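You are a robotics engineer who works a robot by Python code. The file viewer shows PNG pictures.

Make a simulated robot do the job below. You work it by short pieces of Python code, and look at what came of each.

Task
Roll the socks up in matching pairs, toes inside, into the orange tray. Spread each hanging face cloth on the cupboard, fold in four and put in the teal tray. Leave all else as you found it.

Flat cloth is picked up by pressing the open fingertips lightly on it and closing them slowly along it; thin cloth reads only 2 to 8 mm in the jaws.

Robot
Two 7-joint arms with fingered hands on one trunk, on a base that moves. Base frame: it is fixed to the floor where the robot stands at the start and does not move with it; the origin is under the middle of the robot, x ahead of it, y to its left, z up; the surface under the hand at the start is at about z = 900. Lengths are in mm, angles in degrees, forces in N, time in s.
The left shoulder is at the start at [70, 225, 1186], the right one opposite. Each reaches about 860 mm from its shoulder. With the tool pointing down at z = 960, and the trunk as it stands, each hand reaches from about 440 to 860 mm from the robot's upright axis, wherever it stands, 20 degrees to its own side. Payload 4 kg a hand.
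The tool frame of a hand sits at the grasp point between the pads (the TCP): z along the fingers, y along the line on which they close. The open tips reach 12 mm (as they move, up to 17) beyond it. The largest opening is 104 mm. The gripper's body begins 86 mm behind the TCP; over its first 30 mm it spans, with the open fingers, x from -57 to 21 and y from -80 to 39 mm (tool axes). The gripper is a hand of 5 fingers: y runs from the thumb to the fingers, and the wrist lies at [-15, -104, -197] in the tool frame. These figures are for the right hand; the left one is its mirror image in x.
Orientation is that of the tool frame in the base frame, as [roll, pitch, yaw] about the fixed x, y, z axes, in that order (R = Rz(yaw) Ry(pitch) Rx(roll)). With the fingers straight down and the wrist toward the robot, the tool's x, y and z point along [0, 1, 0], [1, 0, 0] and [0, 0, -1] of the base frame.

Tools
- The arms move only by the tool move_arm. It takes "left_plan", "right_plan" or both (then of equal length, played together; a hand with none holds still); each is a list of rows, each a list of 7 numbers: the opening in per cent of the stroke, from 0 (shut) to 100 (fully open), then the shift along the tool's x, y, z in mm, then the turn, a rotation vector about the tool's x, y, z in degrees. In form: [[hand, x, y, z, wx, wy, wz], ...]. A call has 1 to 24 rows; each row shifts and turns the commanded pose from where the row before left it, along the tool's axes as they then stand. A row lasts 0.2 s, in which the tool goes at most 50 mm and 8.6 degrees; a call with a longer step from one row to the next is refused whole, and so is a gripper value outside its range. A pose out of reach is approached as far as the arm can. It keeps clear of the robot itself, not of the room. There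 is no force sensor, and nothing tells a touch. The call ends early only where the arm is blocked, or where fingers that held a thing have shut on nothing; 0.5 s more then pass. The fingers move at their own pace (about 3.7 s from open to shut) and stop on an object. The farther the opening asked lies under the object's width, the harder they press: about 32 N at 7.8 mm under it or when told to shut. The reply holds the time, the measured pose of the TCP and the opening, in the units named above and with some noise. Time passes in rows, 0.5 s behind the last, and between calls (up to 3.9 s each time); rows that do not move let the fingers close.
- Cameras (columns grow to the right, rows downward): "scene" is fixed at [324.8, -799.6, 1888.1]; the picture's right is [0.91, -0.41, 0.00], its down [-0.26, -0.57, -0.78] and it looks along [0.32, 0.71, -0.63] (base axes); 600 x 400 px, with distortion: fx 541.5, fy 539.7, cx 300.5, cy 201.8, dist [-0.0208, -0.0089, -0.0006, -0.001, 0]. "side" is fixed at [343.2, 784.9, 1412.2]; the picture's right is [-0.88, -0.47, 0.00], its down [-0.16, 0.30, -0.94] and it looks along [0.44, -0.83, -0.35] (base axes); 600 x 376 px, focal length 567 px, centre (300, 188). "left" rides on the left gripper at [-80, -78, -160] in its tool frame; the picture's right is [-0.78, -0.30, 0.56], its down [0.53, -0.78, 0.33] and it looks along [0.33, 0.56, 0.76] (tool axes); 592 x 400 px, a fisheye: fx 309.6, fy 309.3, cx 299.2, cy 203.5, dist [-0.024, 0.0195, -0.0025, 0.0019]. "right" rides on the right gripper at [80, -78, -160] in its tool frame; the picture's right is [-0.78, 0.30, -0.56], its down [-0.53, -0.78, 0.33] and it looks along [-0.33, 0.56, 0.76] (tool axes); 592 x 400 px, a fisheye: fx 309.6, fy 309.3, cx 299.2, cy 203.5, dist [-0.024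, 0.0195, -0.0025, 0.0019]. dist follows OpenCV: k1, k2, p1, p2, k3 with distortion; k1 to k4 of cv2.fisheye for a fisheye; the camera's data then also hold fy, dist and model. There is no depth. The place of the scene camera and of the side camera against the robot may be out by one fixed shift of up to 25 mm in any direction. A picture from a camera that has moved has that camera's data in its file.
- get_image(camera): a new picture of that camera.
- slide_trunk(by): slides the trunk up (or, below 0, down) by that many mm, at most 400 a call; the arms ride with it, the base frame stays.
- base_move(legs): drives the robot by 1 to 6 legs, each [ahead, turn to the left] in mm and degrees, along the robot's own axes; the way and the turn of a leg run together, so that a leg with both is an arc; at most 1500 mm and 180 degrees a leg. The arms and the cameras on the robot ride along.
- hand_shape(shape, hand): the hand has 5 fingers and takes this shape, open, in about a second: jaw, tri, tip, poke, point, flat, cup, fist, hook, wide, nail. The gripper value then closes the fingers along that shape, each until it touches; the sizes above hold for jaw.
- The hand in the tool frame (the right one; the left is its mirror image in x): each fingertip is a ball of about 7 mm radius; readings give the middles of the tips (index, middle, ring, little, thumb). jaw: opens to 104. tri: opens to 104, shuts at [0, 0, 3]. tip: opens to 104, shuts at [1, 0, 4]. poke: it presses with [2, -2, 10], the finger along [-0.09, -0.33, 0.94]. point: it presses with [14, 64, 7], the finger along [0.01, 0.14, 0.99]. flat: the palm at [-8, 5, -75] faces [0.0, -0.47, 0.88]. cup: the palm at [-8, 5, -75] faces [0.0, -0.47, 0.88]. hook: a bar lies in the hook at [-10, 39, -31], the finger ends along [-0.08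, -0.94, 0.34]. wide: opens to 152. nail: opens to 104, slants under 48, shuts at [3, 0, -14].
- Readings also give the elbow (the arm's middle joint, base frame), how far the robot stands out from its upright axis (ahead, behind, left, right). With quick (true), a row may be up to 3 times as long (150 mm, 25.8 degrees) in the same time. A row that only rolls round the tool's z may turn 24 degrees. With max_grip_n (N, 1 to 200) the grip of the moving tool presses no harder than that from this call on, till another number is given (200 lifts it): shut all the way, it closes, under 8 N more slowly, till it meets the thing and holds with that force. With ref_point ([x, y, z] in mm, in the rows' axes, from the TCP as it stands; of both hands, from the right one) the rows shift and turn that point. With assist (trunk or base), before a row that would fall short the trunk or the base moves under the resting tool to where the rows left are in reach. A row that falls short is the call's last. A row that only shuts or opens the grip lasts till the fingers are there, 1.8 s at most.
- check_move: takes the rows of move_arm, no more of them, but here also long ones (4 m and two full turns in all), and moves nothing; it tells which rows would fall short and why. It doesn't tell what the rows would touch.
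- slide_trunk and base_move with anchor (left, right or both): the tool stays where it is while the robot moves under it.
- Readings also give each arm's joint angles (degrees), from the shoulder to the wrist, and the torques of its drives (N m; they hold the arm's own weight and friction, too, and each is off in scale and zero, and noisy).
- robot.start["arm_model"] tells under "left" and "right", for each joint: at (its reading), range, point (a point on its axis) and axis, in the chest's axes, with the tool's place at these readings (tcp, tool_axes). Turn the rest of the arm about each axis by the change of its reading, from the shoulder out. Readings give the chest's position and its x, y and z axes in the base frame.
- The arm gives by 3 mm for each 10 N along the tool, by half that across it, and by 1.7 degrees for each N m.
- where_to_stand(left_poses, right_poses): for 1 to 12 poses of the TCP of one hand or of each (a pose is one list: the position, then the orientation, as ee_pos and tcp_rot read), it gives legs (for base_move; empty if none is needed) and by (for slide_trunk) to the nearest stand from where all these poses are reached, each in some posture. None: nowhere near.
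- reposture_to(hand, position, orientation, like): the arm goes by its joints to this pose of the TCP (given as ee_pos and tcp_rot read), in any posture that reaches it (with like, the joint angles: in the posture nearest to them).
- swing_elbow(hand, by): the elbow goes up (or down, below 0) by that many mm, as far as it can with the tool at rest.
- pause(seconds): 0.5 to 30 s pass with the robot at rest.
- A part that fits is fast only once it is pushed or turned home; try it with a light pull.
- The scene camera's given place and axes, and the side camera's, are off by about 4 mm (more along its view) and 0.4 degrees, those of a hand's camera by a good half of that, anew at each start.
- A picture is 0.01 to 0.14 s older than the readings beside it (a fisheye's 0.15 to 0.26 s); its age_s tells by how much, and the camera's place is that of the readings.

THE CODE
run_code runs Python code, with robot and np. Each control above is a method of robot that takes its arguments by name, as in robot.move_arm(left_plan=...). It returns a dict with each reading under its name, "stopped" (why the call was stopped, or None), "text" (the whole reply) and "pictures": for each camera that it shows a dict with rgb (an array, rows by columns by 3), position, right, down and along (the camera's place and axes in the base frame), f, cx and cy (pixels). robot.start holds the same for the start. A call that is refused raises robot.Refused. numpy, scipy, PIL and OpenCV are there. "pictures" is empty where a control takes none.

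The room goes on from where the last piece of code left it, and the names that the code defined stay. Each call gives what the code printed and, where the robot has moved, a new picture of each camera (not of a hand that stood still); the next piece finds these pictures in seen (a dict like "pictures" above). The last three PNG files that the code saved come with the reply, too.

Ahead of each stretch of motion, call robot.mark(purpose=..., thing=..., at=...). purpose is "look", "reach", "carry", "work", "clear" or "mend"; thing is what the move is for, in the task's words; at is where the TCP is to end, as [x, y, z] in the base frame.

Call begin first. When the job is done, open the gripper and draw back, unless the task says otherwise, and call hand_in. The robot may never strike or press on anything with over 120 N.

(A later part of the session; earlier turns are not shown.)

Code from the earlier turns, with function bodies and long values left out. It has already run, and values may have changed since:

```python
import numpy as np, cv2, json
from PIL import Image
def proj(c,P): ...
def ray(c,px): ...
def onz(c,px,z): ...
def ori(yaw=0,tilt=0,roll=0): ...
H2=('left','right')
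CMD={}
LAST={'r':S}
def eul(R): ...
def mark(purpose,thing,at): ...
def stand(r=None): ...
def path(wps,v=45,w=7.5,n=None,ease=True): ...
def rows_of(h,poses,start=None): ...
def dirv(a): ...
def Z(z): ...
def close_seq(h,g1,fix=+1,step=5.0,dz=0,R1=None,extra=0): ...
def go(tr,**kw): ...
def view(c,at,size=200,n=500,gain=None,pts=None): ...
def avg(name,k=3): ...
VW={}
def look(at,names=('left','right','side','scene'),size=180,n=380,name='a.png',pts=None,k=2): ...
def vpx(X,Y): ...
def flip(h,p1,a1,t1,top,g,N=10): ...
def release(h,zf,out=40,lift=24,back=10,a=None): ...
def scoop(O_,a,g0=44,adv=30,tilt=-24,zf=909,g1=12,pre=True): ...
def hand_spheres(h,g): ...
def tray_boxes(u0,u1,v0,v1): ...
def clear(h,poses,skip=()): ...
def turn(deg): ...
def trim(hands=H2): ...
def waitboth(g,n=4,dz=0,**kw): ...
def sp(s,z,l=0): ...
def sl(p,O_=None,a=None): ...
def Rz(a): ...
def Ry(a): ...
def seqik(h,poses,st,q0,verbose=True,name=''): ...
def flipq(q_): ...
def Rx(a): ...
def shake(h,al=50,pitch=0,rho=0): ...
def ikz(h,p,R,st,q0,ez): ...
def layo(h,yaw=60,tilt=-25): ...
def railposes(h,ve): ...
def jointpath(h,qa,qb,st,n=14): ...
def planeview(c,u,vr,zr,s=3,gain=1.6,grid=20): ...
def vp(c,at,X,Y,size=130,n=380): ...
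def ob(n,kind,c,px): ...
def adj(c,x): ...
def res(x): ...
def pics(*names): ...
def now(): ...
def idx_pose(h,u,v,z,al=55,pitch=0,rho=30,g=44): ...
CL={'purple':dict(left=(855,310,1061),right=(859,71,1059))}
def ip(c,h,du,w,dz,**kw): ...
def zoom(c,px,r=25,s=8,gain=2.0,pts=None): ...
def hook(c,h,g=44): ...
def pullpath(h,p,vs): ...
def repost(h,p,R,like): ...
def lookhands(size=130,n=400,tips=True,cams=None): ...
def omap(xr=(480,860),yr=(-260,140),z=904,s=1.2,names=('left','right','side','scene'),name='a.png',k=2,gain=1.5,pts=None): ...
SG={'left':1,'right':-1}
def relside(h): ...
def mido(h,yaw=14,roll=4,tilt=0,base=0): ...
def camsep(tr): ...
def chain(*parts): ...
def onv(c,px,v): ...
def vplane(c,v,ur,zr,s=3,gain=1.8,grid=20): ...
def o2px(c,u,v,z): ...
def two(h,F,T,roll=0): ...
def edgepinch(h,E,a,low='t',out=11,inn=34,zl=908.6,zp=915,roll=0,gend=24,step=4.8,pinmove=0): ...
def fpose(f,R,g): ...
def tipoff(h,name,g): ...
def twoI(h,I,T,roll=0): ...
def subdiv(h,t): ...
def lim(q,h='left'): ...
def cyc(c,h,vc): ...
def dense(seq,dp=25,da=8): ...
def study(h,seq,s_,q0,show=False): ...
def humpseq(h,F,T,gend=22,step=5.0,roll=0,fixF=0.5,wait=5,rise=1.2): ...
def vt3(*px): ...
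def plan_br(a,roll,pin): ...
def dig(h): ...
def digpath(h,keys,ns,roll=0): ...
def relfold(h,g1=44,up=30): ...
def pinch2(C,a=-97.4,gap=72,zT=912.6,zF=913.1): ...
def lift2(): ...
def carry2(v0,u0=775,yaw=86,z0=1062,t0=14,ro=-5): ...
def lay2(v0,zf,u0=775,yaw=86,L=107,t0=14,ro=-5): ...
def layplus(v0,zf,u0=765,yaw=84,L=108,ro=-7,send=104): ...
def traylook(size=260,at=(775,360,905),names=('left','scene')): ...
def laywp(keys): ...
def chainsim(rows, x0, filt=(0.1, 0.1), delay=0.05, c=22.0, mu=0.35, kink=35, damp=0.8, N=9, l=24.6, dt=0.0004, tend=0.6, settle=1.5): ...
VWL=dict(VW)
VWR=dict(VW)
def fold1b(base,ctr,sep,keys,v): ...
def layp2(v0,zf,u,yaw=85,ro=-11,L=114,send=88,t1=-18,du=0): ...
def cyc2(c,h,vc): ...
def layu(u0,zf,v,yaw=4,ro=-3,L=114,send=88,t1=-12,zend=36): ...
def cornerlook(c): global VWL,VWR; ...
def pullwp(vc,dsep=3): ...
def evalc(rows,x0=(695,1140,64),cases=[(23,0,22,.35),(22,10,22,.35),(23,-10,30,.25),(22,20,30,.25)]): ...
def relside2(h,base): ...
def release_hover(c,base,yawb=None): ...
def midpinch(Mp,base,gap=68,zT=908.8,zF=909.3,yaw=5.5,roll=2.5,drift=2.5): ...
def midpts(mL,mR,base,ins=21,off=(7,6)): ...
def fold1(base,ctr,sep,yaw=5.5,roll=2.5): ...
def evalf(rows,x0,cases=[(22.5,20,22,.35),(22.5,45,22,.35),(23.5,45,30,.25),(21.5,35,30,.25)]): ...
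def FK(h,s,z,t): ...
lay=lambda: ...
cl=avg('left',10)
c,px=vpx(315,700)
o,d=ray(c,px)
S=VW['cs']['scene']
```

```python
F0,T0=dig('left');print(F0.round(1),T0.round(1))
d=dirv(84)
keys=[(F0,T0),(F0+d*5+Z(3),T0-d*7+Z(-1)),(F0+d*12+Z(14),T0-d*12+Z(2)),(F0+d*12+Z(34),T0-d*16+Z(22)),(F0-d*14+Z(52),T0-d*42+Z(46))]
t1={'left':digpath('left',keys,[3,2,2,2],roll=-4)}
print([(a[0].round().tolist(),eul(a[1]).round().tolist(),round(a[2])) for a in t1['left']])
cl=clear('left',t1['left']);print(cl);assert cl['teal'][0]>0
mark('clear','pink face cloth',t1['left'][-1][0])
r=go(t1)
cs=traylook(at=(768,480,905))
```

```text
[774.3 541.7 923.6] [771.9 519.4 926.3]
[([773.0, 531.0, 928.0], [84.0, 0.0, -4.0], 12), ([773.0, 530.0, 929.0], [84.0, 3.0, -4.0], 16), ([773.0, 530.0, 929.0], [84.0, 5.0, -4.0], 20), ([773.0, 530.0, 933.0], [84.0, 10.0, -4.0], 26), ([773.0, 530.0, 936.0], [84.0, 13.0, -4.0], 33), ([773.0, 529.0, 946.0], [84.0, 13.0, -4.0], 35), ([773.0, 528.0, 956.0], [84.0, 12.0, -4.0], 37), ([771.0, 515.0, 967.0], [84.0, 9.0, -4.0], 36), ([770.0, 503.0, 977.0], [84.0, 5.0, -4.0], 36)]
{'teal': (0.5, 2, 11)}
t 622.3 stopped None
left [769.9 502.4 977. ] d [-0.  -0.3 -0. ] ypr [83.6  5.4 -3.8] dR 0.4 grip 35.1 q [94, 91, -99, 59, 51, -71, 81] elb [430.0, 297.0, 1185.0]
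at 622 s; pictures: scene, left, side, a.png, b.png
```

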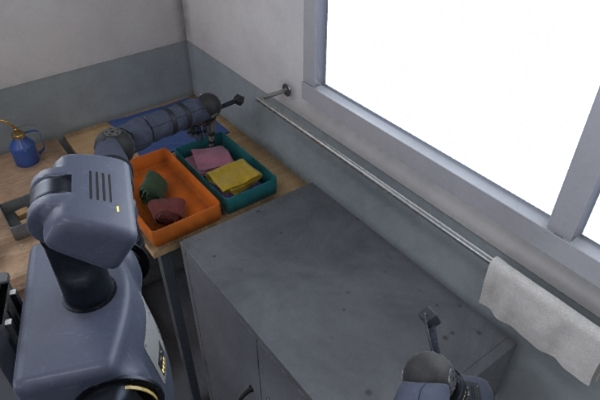

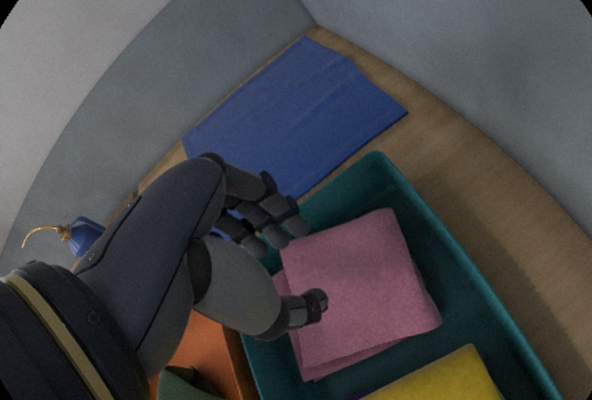

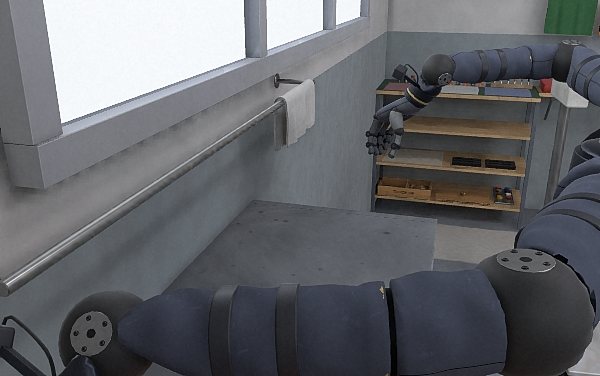

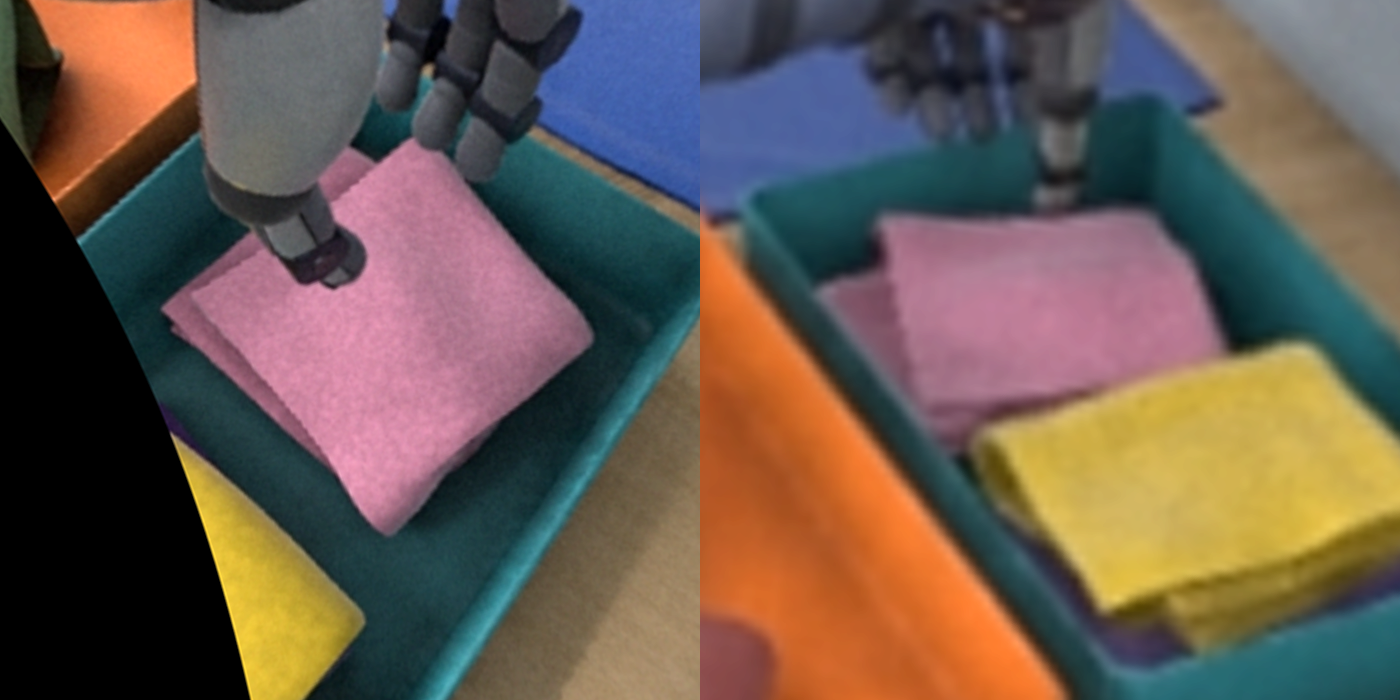

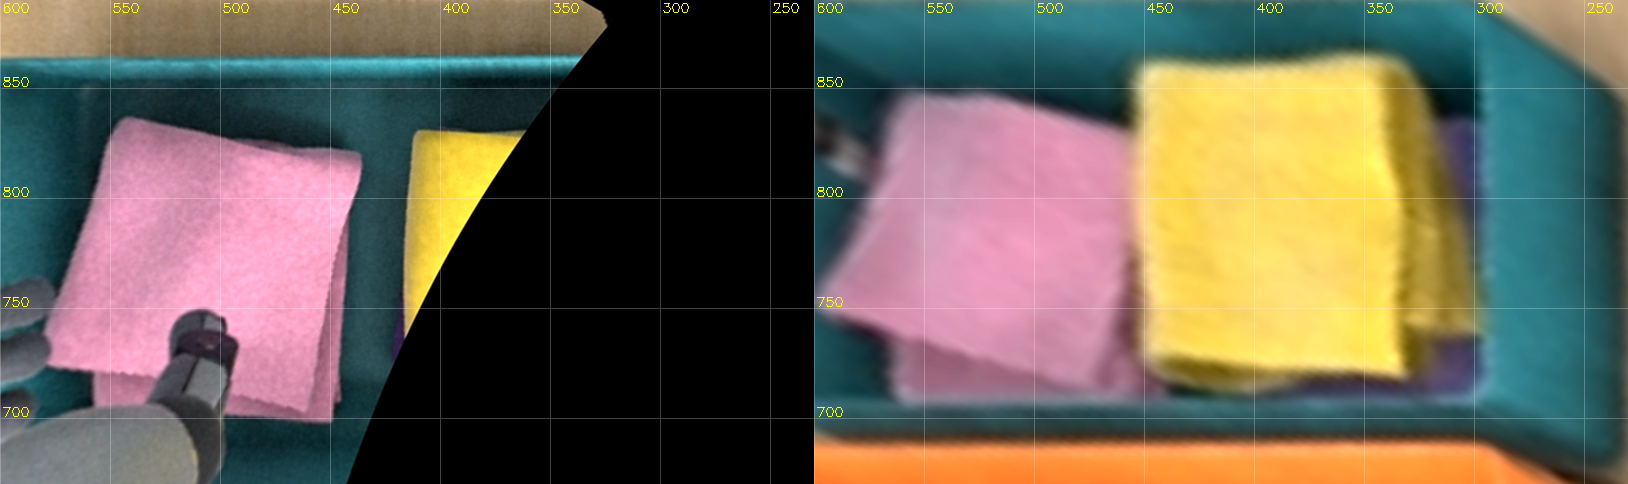

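```python
cprev=cl_prev=None
cs,row=look((800,470,905),names=('left','scene'),size=130,n=900,k=10)
print(VW['cs']['left']['position'])
```

```text
[ 830.17572078  402.66965899 1133.73814471]
at 622 s; pictures: a.png
```

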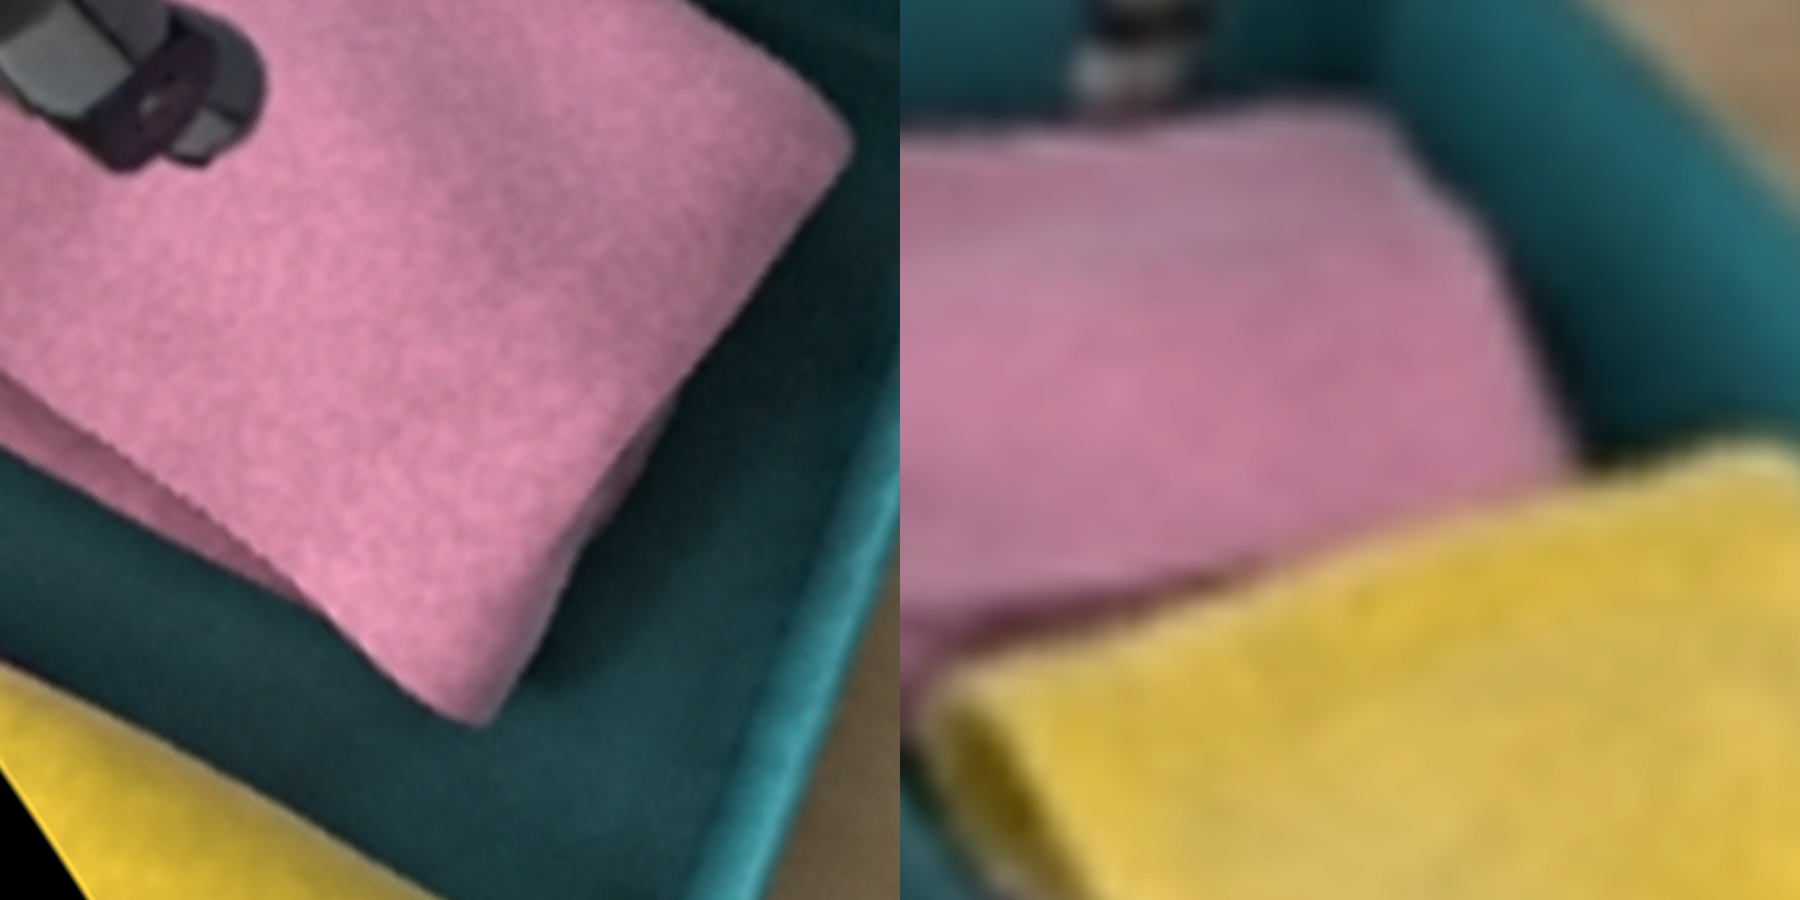

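```python
def wseq(h,da,pt,vc=-330):
    kw=lambda al:dict(al=al+da,pitch=pt)
    hk=[ip('white',h,-32,-14,32,**kw(55)),ip('white',h,14,-12,31,**kw(55)),ip('white',h,14,8,31,**kw(53)),ip('white',h,8,26,31,**kw(48))]
    p,R,g=hk[-1];pc=p+R[:,1]*(g/2-1);v=pc[1];vs=vc+SG[h]*97
    return hk+[(pc,R,2),(np.array([815,v,1095]),shake(h,50+da,pt+18,30),2),(np.array([770,v,1125]),shake(h,50+da,max(42,pt+25),30),2),(np.array([700,v+10,1165]),shake(h,52+da/2,50,30),2),(np.array([634,v+30,1186]),shake(h,52+da/2,50,30),2),(np.array([660,(v+vs)/2,1172]),shake(h,53,57,30),2),(np.array([695,vs,1140]),shake(h,55,64,30),2)]
for da,pt in [(0,0),(8,0),(15,0),(0,10),(8,10),(0,18)]:
    seq=[(np.array([740,-680,1062.]),shake('right',55+da,pt+15,30),44)]+wseq('right',da,pt)
    r=robot.check_move(right_plan=rows_of('right',seq))
    print(da,pt,' | '.join(l for l in r['text'].split('\n') if 'fingertips' not in l)[:420])
    d_,idx=dense([(a[0],a[1]) for a in [CMD['right']]+seq]);o_=seqik('right',d_,stand(),np.array(LAST['r']['right_joint angles']),False)
    print('    ',' '.join('%d:%d,%d,%d'%(o_[i][1],*o_[i][0][4:]) for i in idx))
```

```text
0 0 right hand would fall short: row 8, 9, 10, 11, 12 (row 8: joint 3, 7 at its end (1 is at the shoulder); short by 38.0 mm and 17.0 degrees; another posture of the arm reaches the last pose; with assist the robot looks for a place from which the rows are in reach)
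     0:72,-63,79 0:35,-18,105 0:21,0,107 0:22,4,108 0:23,3,109 0:25,5,115 0:26,10,119 0:33,5,143 276:13,21,171 409:7,20,171 370:0,21,171 360:23,26,171 335:46,34,171
8 0 every row is in reach
     0:72,-63,79 0:10,-26,125 0:-16,-7,134 0:-17,-3,131 0:-15,-5,132 0:-7,-4,133 0:-5,-1,132 0:33,-12,125 0:90,-41,73 0:86,-66,71 0:83,-75,76 0:77,-91,87 0:71,-98,102
15 0 every row is in reach
     0:72,-63,79 0:-4,-34,137 0:-34,-14,144 0:-36,-8,138 0:-31,-10,137 0:-22,-10,136 0:-19,-7,135 0:20,-24,123 0:67,-48,85 0:76,-71,74 0:76,-79,79 0:75,-93,87 0:71,-98,102
0 10 right hand would fall short: row 7, 8, 9, 10, 11, 12 (row 7: joint 3, 7 at its end (1 is at the shoulder); short by 6.0 mm and 3.0 degrees; another posture of the arm reaches the last pose; with assist the robot looks for a place from which the rows are in reach)
     0:72,-63,79 0:57,-27,88 0:58,-6,83 0:70,2,85 0:70,0,85 0:64,8,105 0:55,13,119 65:19,14,171 276:13,21,171 409:7,20,171 370:0,21,171 360:23,26,171 335:46,34,171
8 10 every row is in reach
     0:72,-63,79 0:32,-32,110 0:10,-15,121 0:11,-11,121 0:13,-12,121 0:22,-9,120 0:27,-5,120 0:77,-13,93 0:87,-43,73 0:85,-67,71 0:82,-77,76 0:77,-92,87 0:71,-98,102
0 18 every row is in reach
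     0:72,-63,79 0:67,-37,79 0:73,-19,67 0:83,-20,54 0:81,-21,56 0:89,-26,48 0:95,-28,38 0:86,-48,53 0:83,-62,57 0:78,-79,65 0:79,-86,71 0:74,-95,86 0:70,-98,102
at 622 s; pictures: scene, side
```

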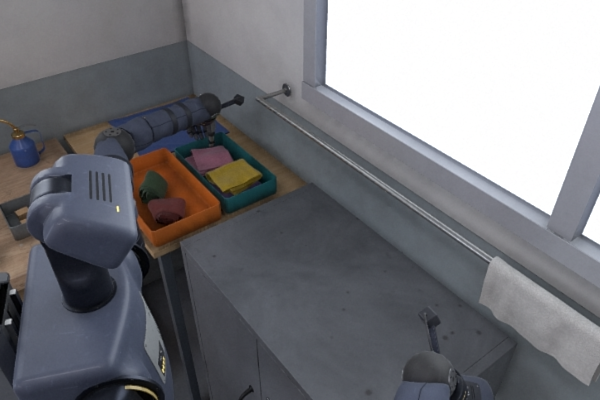

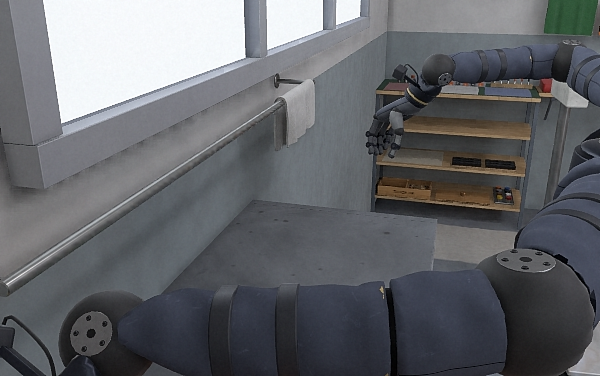

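```python
CL['white']['right']=(860,-717,1061)
wpL=[((752,430,1035),ori(80,2,-10),44),((745,290,1062),ori(68,4,-24),44)]
tr=path({'left':wpL},v=[26,34],w=8);print(clear('left',tr['left']))
mark('reach','white face cloth',(805,-480,1076))
r=go(tr)
cl=avg('left',8);print(cl['position'])
Image.fromarray(np.hstack([view(cl,(790,460,900),170,900),view(cl,(770,400,905),380,900)])).save('a.png')
```

```text
{}
t 624.5 stopped None
left [ 744.2  289.4 1062.5] d [-0.8 -0.6  0.5] ypr [ 68.2   3.9 -24. ] dR 0.3 grip 42.2 q [106, 110, -94, 114, 48, -82, 97] elb [329.0, 320.0, 1160.0]
[ 720.60968151  203.20411751 1235.81802265]
at 625 s; pictures: scene, left, side, a.png
```

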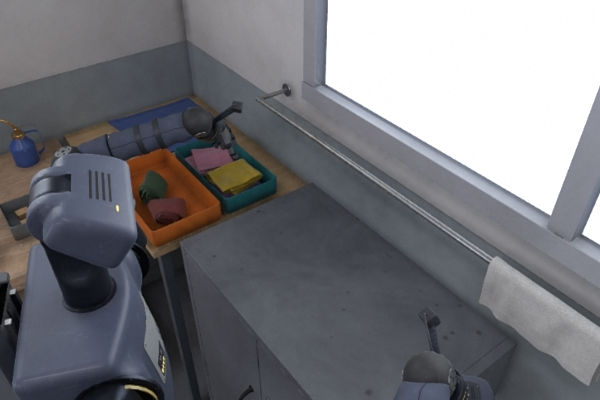

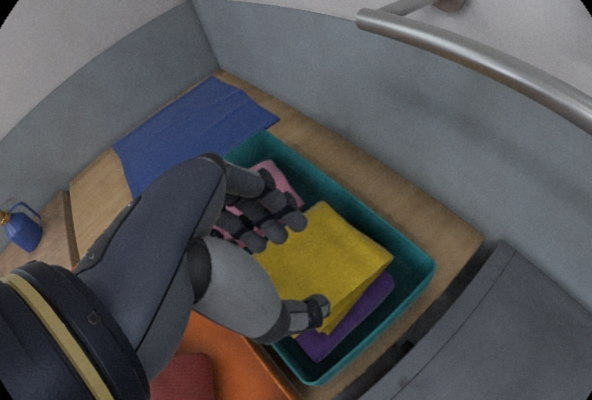

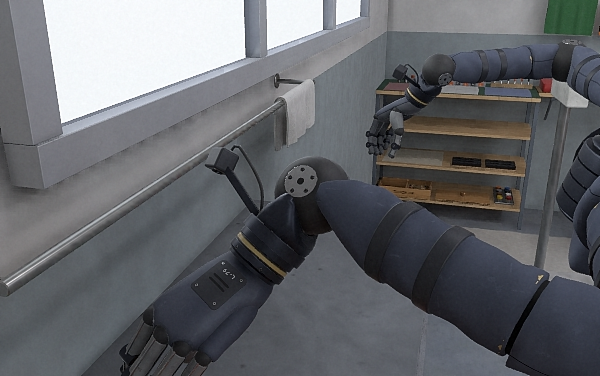

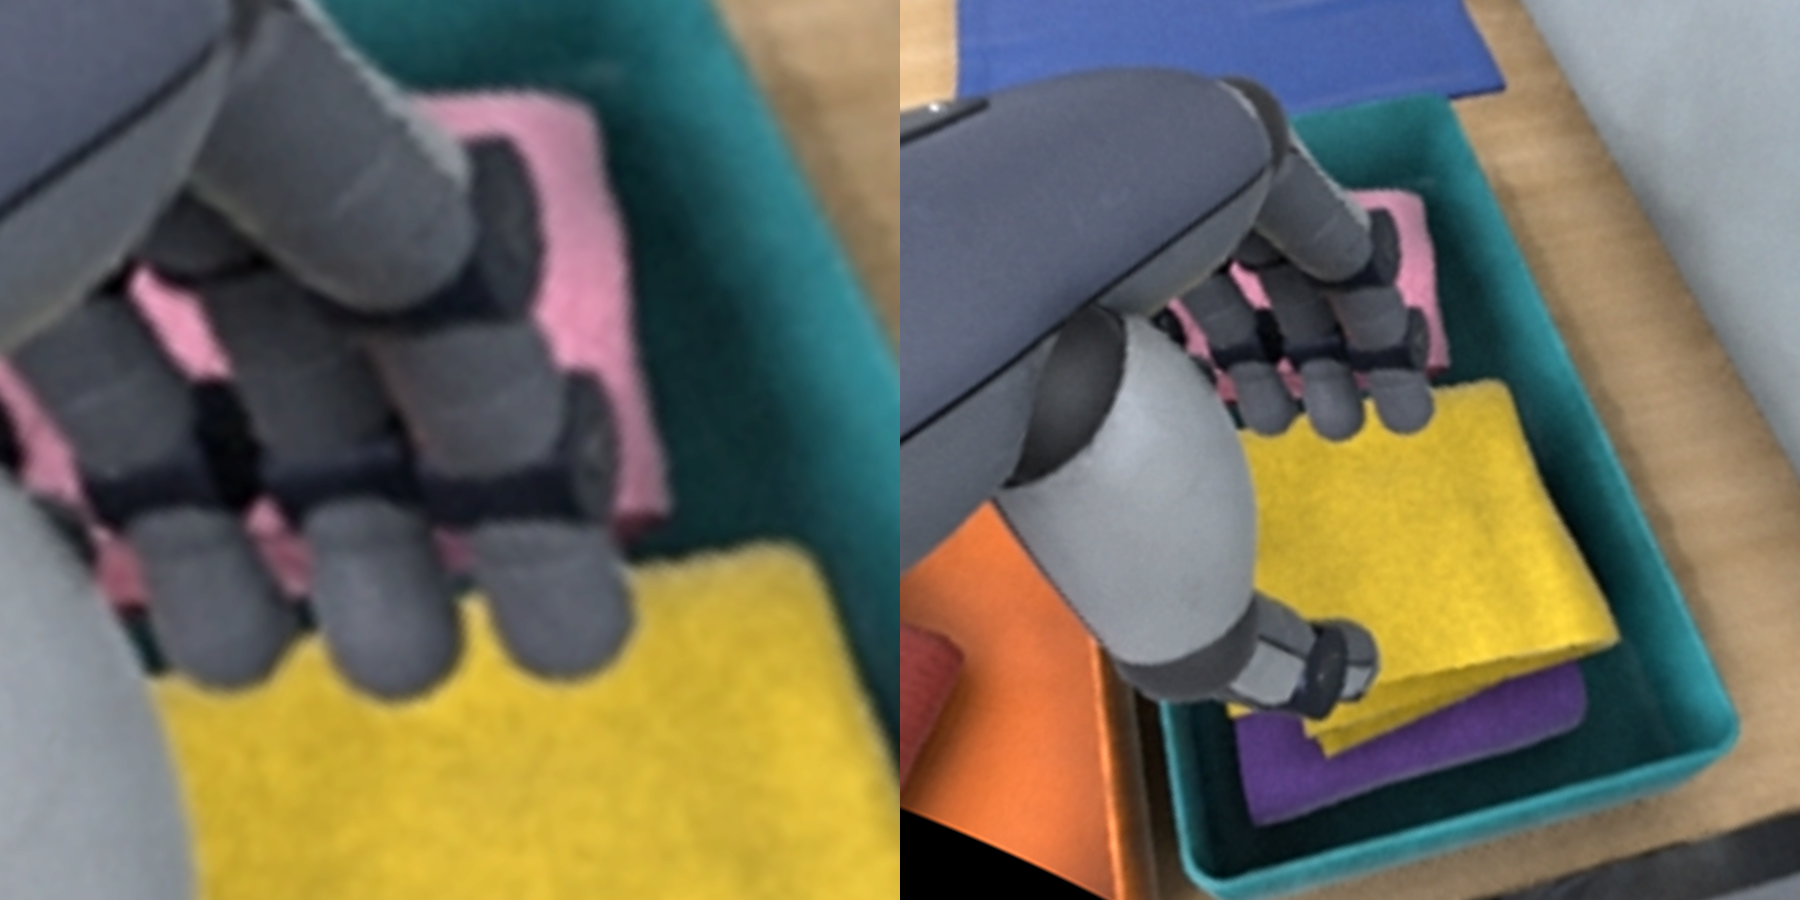

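```python
WR=dict(pitch=6)
wpL=[((765,110,1070),ori(52,9,-38),44),((785,-120,1072),ori(45,14,-52),44),((780,-400,1074),shake('left',54,10,30),44),ip('white','left',-34,-14,32,al=54)]
pR=CMD['right']
wpR=[(pR[0]+np.array([10,-12,4]),ori(-40,-2,24),44),((700,-640,1050),ori(-50,4,38),44),((760,-700,1068),shake('right',66,18,30),44),ip('white','right',-34,-14,32,al=66,**WR)]
tr=path({'left':wpL,'right':wpR},v=[42,44,44,22],w=8)
print({h:clear(h,tr[h]) for h in H2},camsep(tr))
mark('reach','white face cloth',(tr['left'][-1][0]+tr['right'][-1][0])/2)
r=go(tr)
cornerlook('white')
```

```text
{'left': {}, 'right': {}} (177, 20)
t 629.5 stopped None
left [ 803.3 -477.4 1077. ] d [-2.1 -0.7  0.8] ypr [ 49.9  23.9 -71.2] dR 0.1 grip 42.2 q [74, 0, -88, 78, -16, -98, 152] elb [600.0, -133.0, 1096.0]
right [ 810.1 -713.6 1075.4] d [ 1.1 -1.3 -1.6] ypr [-60.3  24.3  70.9] dR 0.0 grip 44.4 q [61, 48, -63, 78, -18, -17, 148] elb [276.0, -722.0, 1080.0]
at 629 s; pictures: scene, right, left, side, a.png
```

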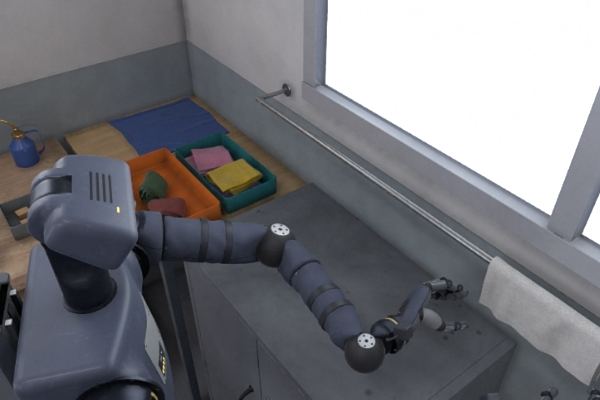

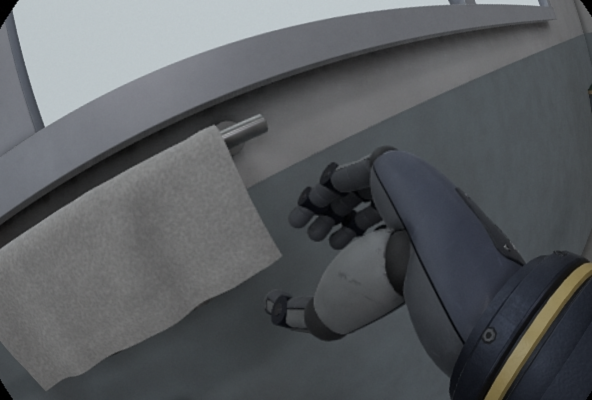

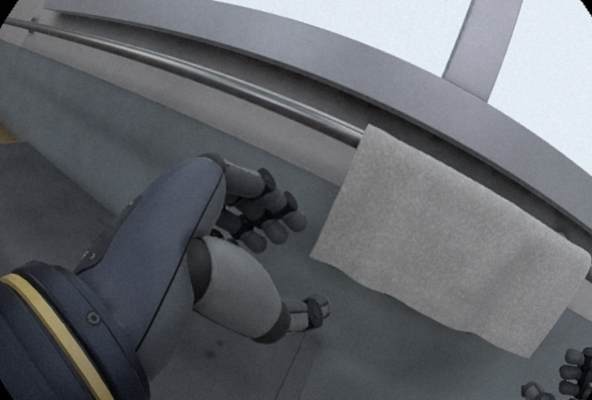

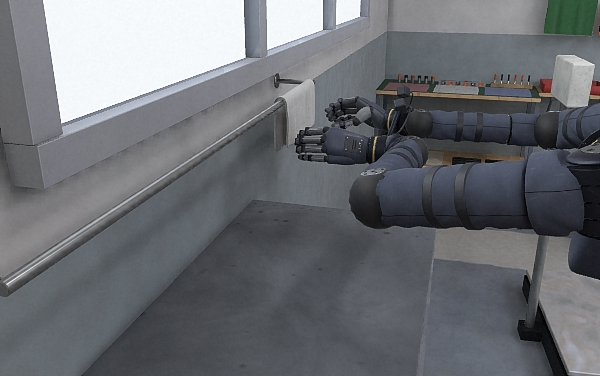

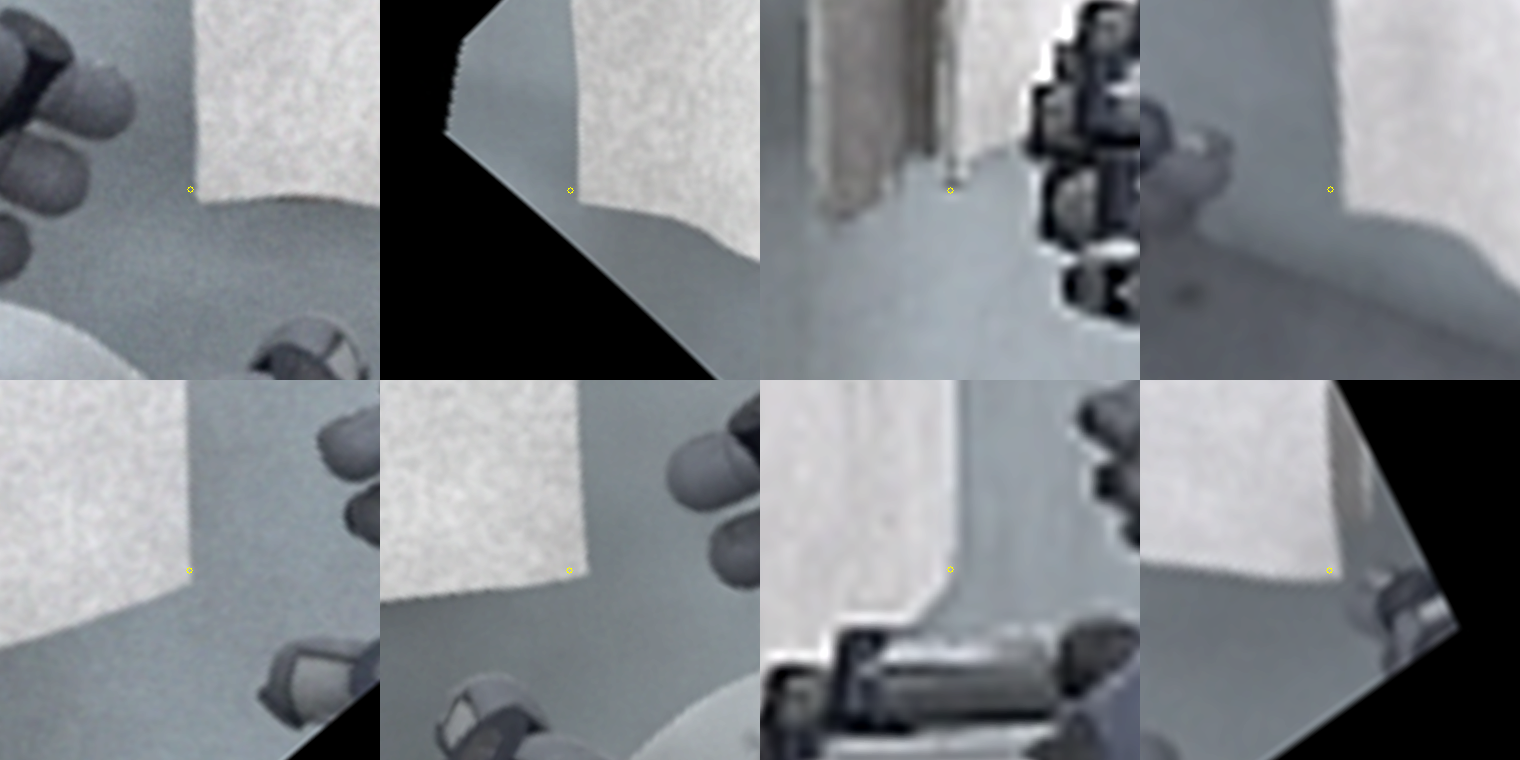

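```python
VW.update(VWL);print('L',vt3((199,202),(580,203)),vt3((199,202),(580,203),(952,187),(1346,210)))
for nm,X,Y in (('front',945,40),('front',947,150),('back',815,40),('back',822,200)):
    c,px=vpx(X,Y);o,d=ray(c,px);print(nm,(o+d*(-477-o[1])/d[1]).round(1))
VW.update(VWR);print('R',vt3((190,583),(589,575)),vt3((190,583),(589,575),(957,572),(1342,581)))
print('R up',vt3((187,420),(578,420)))
c,px=vpx(1368,520);o,d=ray(c,px);print('R back',[(o+d*(v-o[1])/d[1]).round(1) for v in (-718,-722)])
cs={m:avg(m,4) for m in ('side','scene')}
Image.fromarray(np.hstack([vplane(cs['side'],-477,(810,920),(1030,1190),5,1.5,10),view(cs['scene'],(870,-720,1110),160,800)])).save('a.png')
```

```text
L (array([ 860.4, -477.1, 1057.1]), [0.2, 0.2]) (array([ 859. , -478.5, 1058. ]), [1.4, 0.1, 1.8, 1.7])
front [ 861. -477. 1092.]
front [ 860.6 -477.  1068.1]
back [ 889.7 -477.  1089.7]
back [ 888.4 -477.  1054.6]
R (array([ 865.9, -722.6, 1056.1]), [0.6, 0.6]) (array([ 859.9, -719.8, 1058.8]), [2.4, 1.5, 1.2, 0.6])
R up (array([ 863.3, -719.4, 1092.4]), [0.1, 0.1])
R back [array([ 900.1, -718. , 1032.6]), array([ 877.4, -722. , 1058.6])]
at 629 s; pictures: a.png
```

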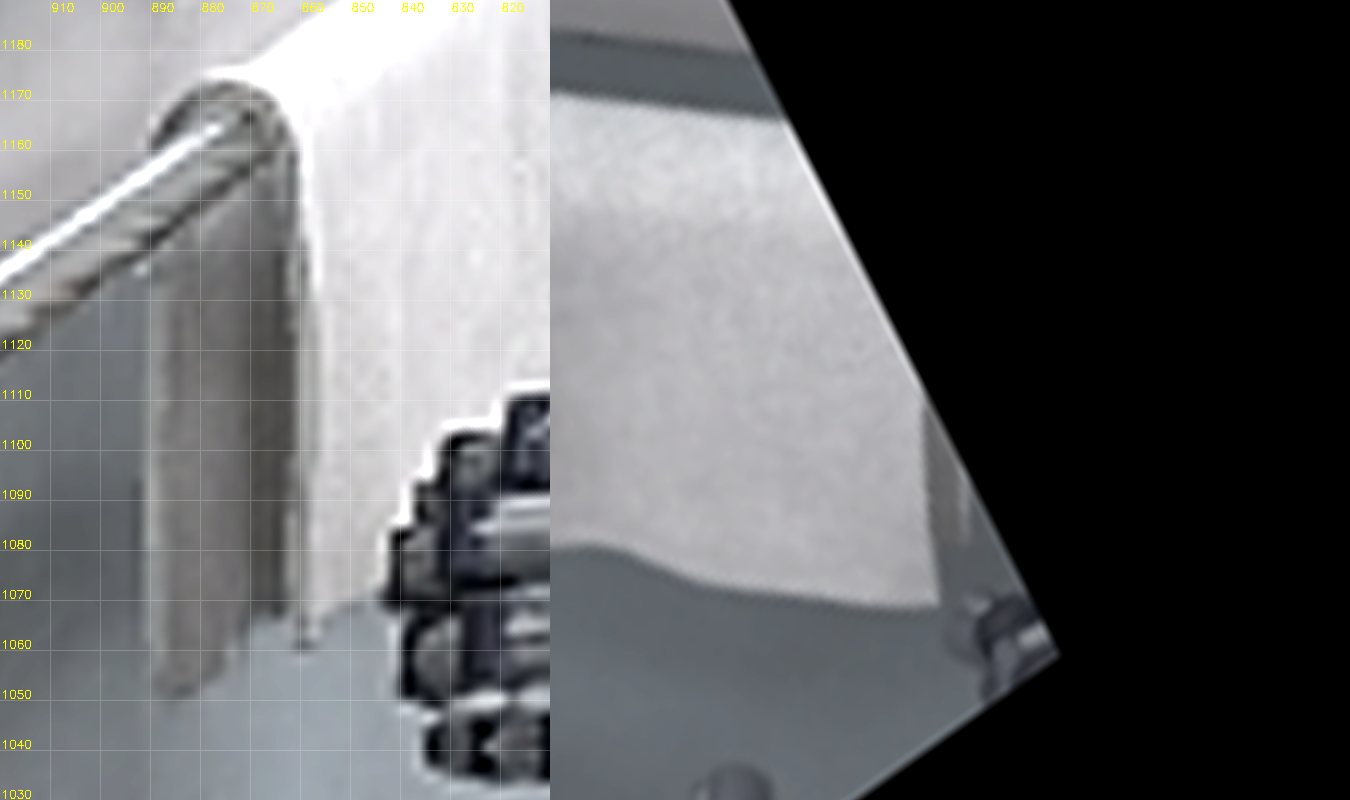

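```python
CL['white']={'left':(860,-477.3,1057.5),'right':(863,-720.5,1057.5)}
trim()
wp={'left':[ip('white','left',15.5,-13,31,al=54),ip('white','left',15.5,6,31,al=53),ip('white','left',12,24,31,al=49)],
    'right':[ip('white','right',14,-13,31,al=66,pitch=6),ip('white','right',14,6,31,al=65,pitch=6),ip('white','right',11,24,31,al=62,pitch=6)]}
tr=path(wp,v=[16,8,8],w=4)
print({h:clear(h,tr[h]) for h in H2},camsep(tr))
mark('reach','white face cloth',(tr['left'][-1][0]+tr['right'][-1][0])/2)
r=go(tr)
cs=lookhands(size=130)
```

```text
{'left': {}, 'right': {}} (129, 8)
t 631.7 stopped None
left [ 850.1 -515.3 1073.6] d [-0.  -0.2  0. ] ypr [ 44.7  22.1 -69.2] dR 0.2 grip 42.2 q [75, -4, -86, 63, -14, -82, 152] elb [592.0, -155.0, 1105.0]
right [ 854.8 -679.2 1074.1] d [-0.6 -0.3  0.9] ypr [-56.1  23.   69.3] dR 0.1 grip 44.4 q [67, 40, -68, 70, -12, -14, 144] elb [321.0, -702.0, 1091.0]
at 632 s; pictures: scene, right, left, side, a.png
```

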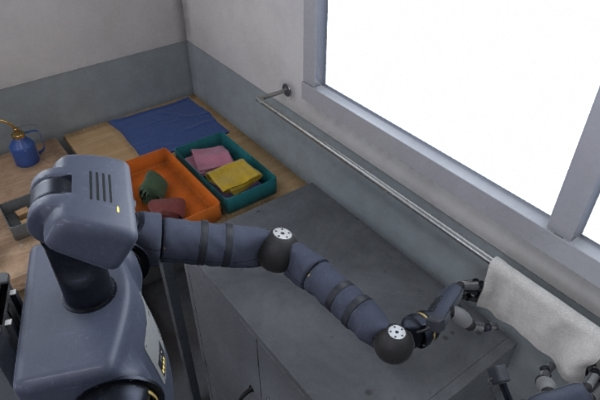

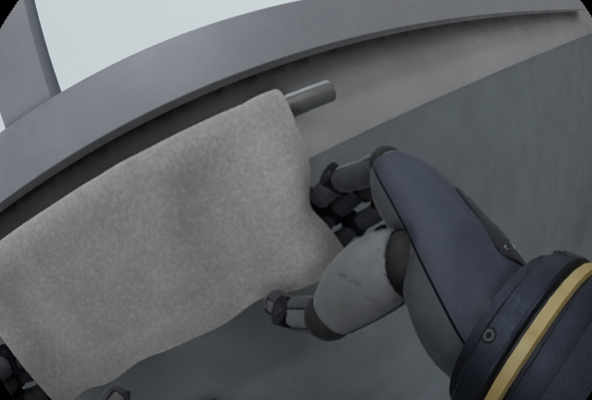

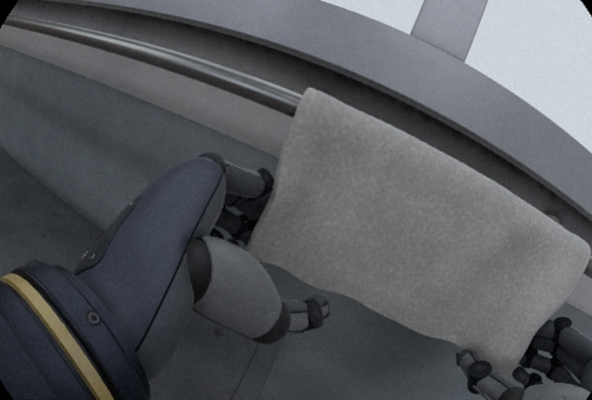

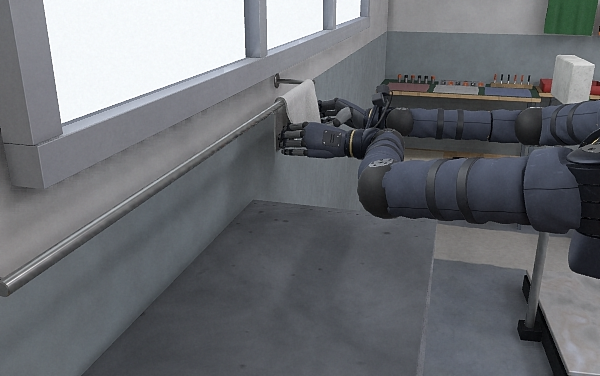

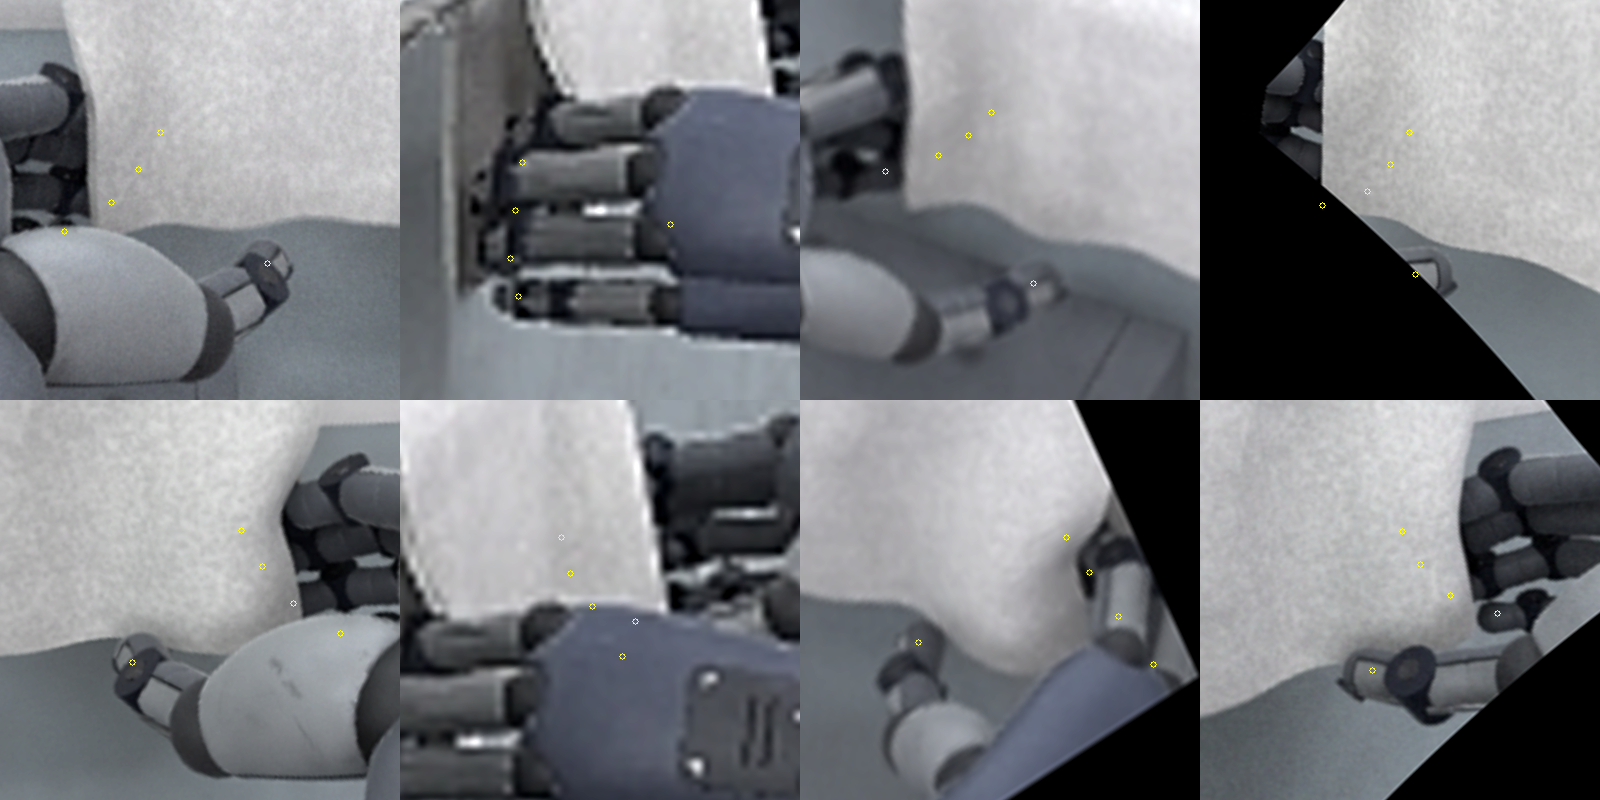

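```python
def closeto(h,a,step=5.3,wait=4):
    c=close_seq(h,2,+1,step=step,R1=a[1]);g0=CMD[h][2]
    f0=CMD[h][0]+CMD[h][1]@tipoff(h,'i',g0);f1=a[0]+a[1]@tipoff(h,'i',a[2])
    c=[(f0+(f1-f0)*min(1,(i+1)/4)-R@tipoff(h,'i',g),R,g) for i,(p,R,g) in enumerate(c)]
    return c+[c[-1]]*wait
tr={'left':closeto('left',ip('white','left',4,25,31,al=45)),'right':closeto('right',ip('white','right',2,25,31,al=60,pitch=8))}
mark('reach','white face cloth',(tr['left'][-1][0]+tr['right'][-1][0])/2)
r=go(tr,max_grip_n=8)
cs=lookhands(size=130)
```

```text
t 634.9 stopped None
left [ 856.  -501.7 1081.6] d [ 0.3  0.2 -0.2] ypr [ 41.1  20.8 -67.8] dR 0.2 grip 0.0 q [77, 1, -85, 69, -10, -80, 150] elb [605.0, -129.0, 1111.0]
right [ 856.5 -694.  1082.7] d [-0.3  0.1  0.9] ypr [-53.5  21.2  66.8] dR 0.2 grip 10.0 q [75, 42, -79, 66, -2, -10, 142] elb [324.0, -711.0, 1124.0]
at 635 s; pictures: scene, right, left, side, a.png
```

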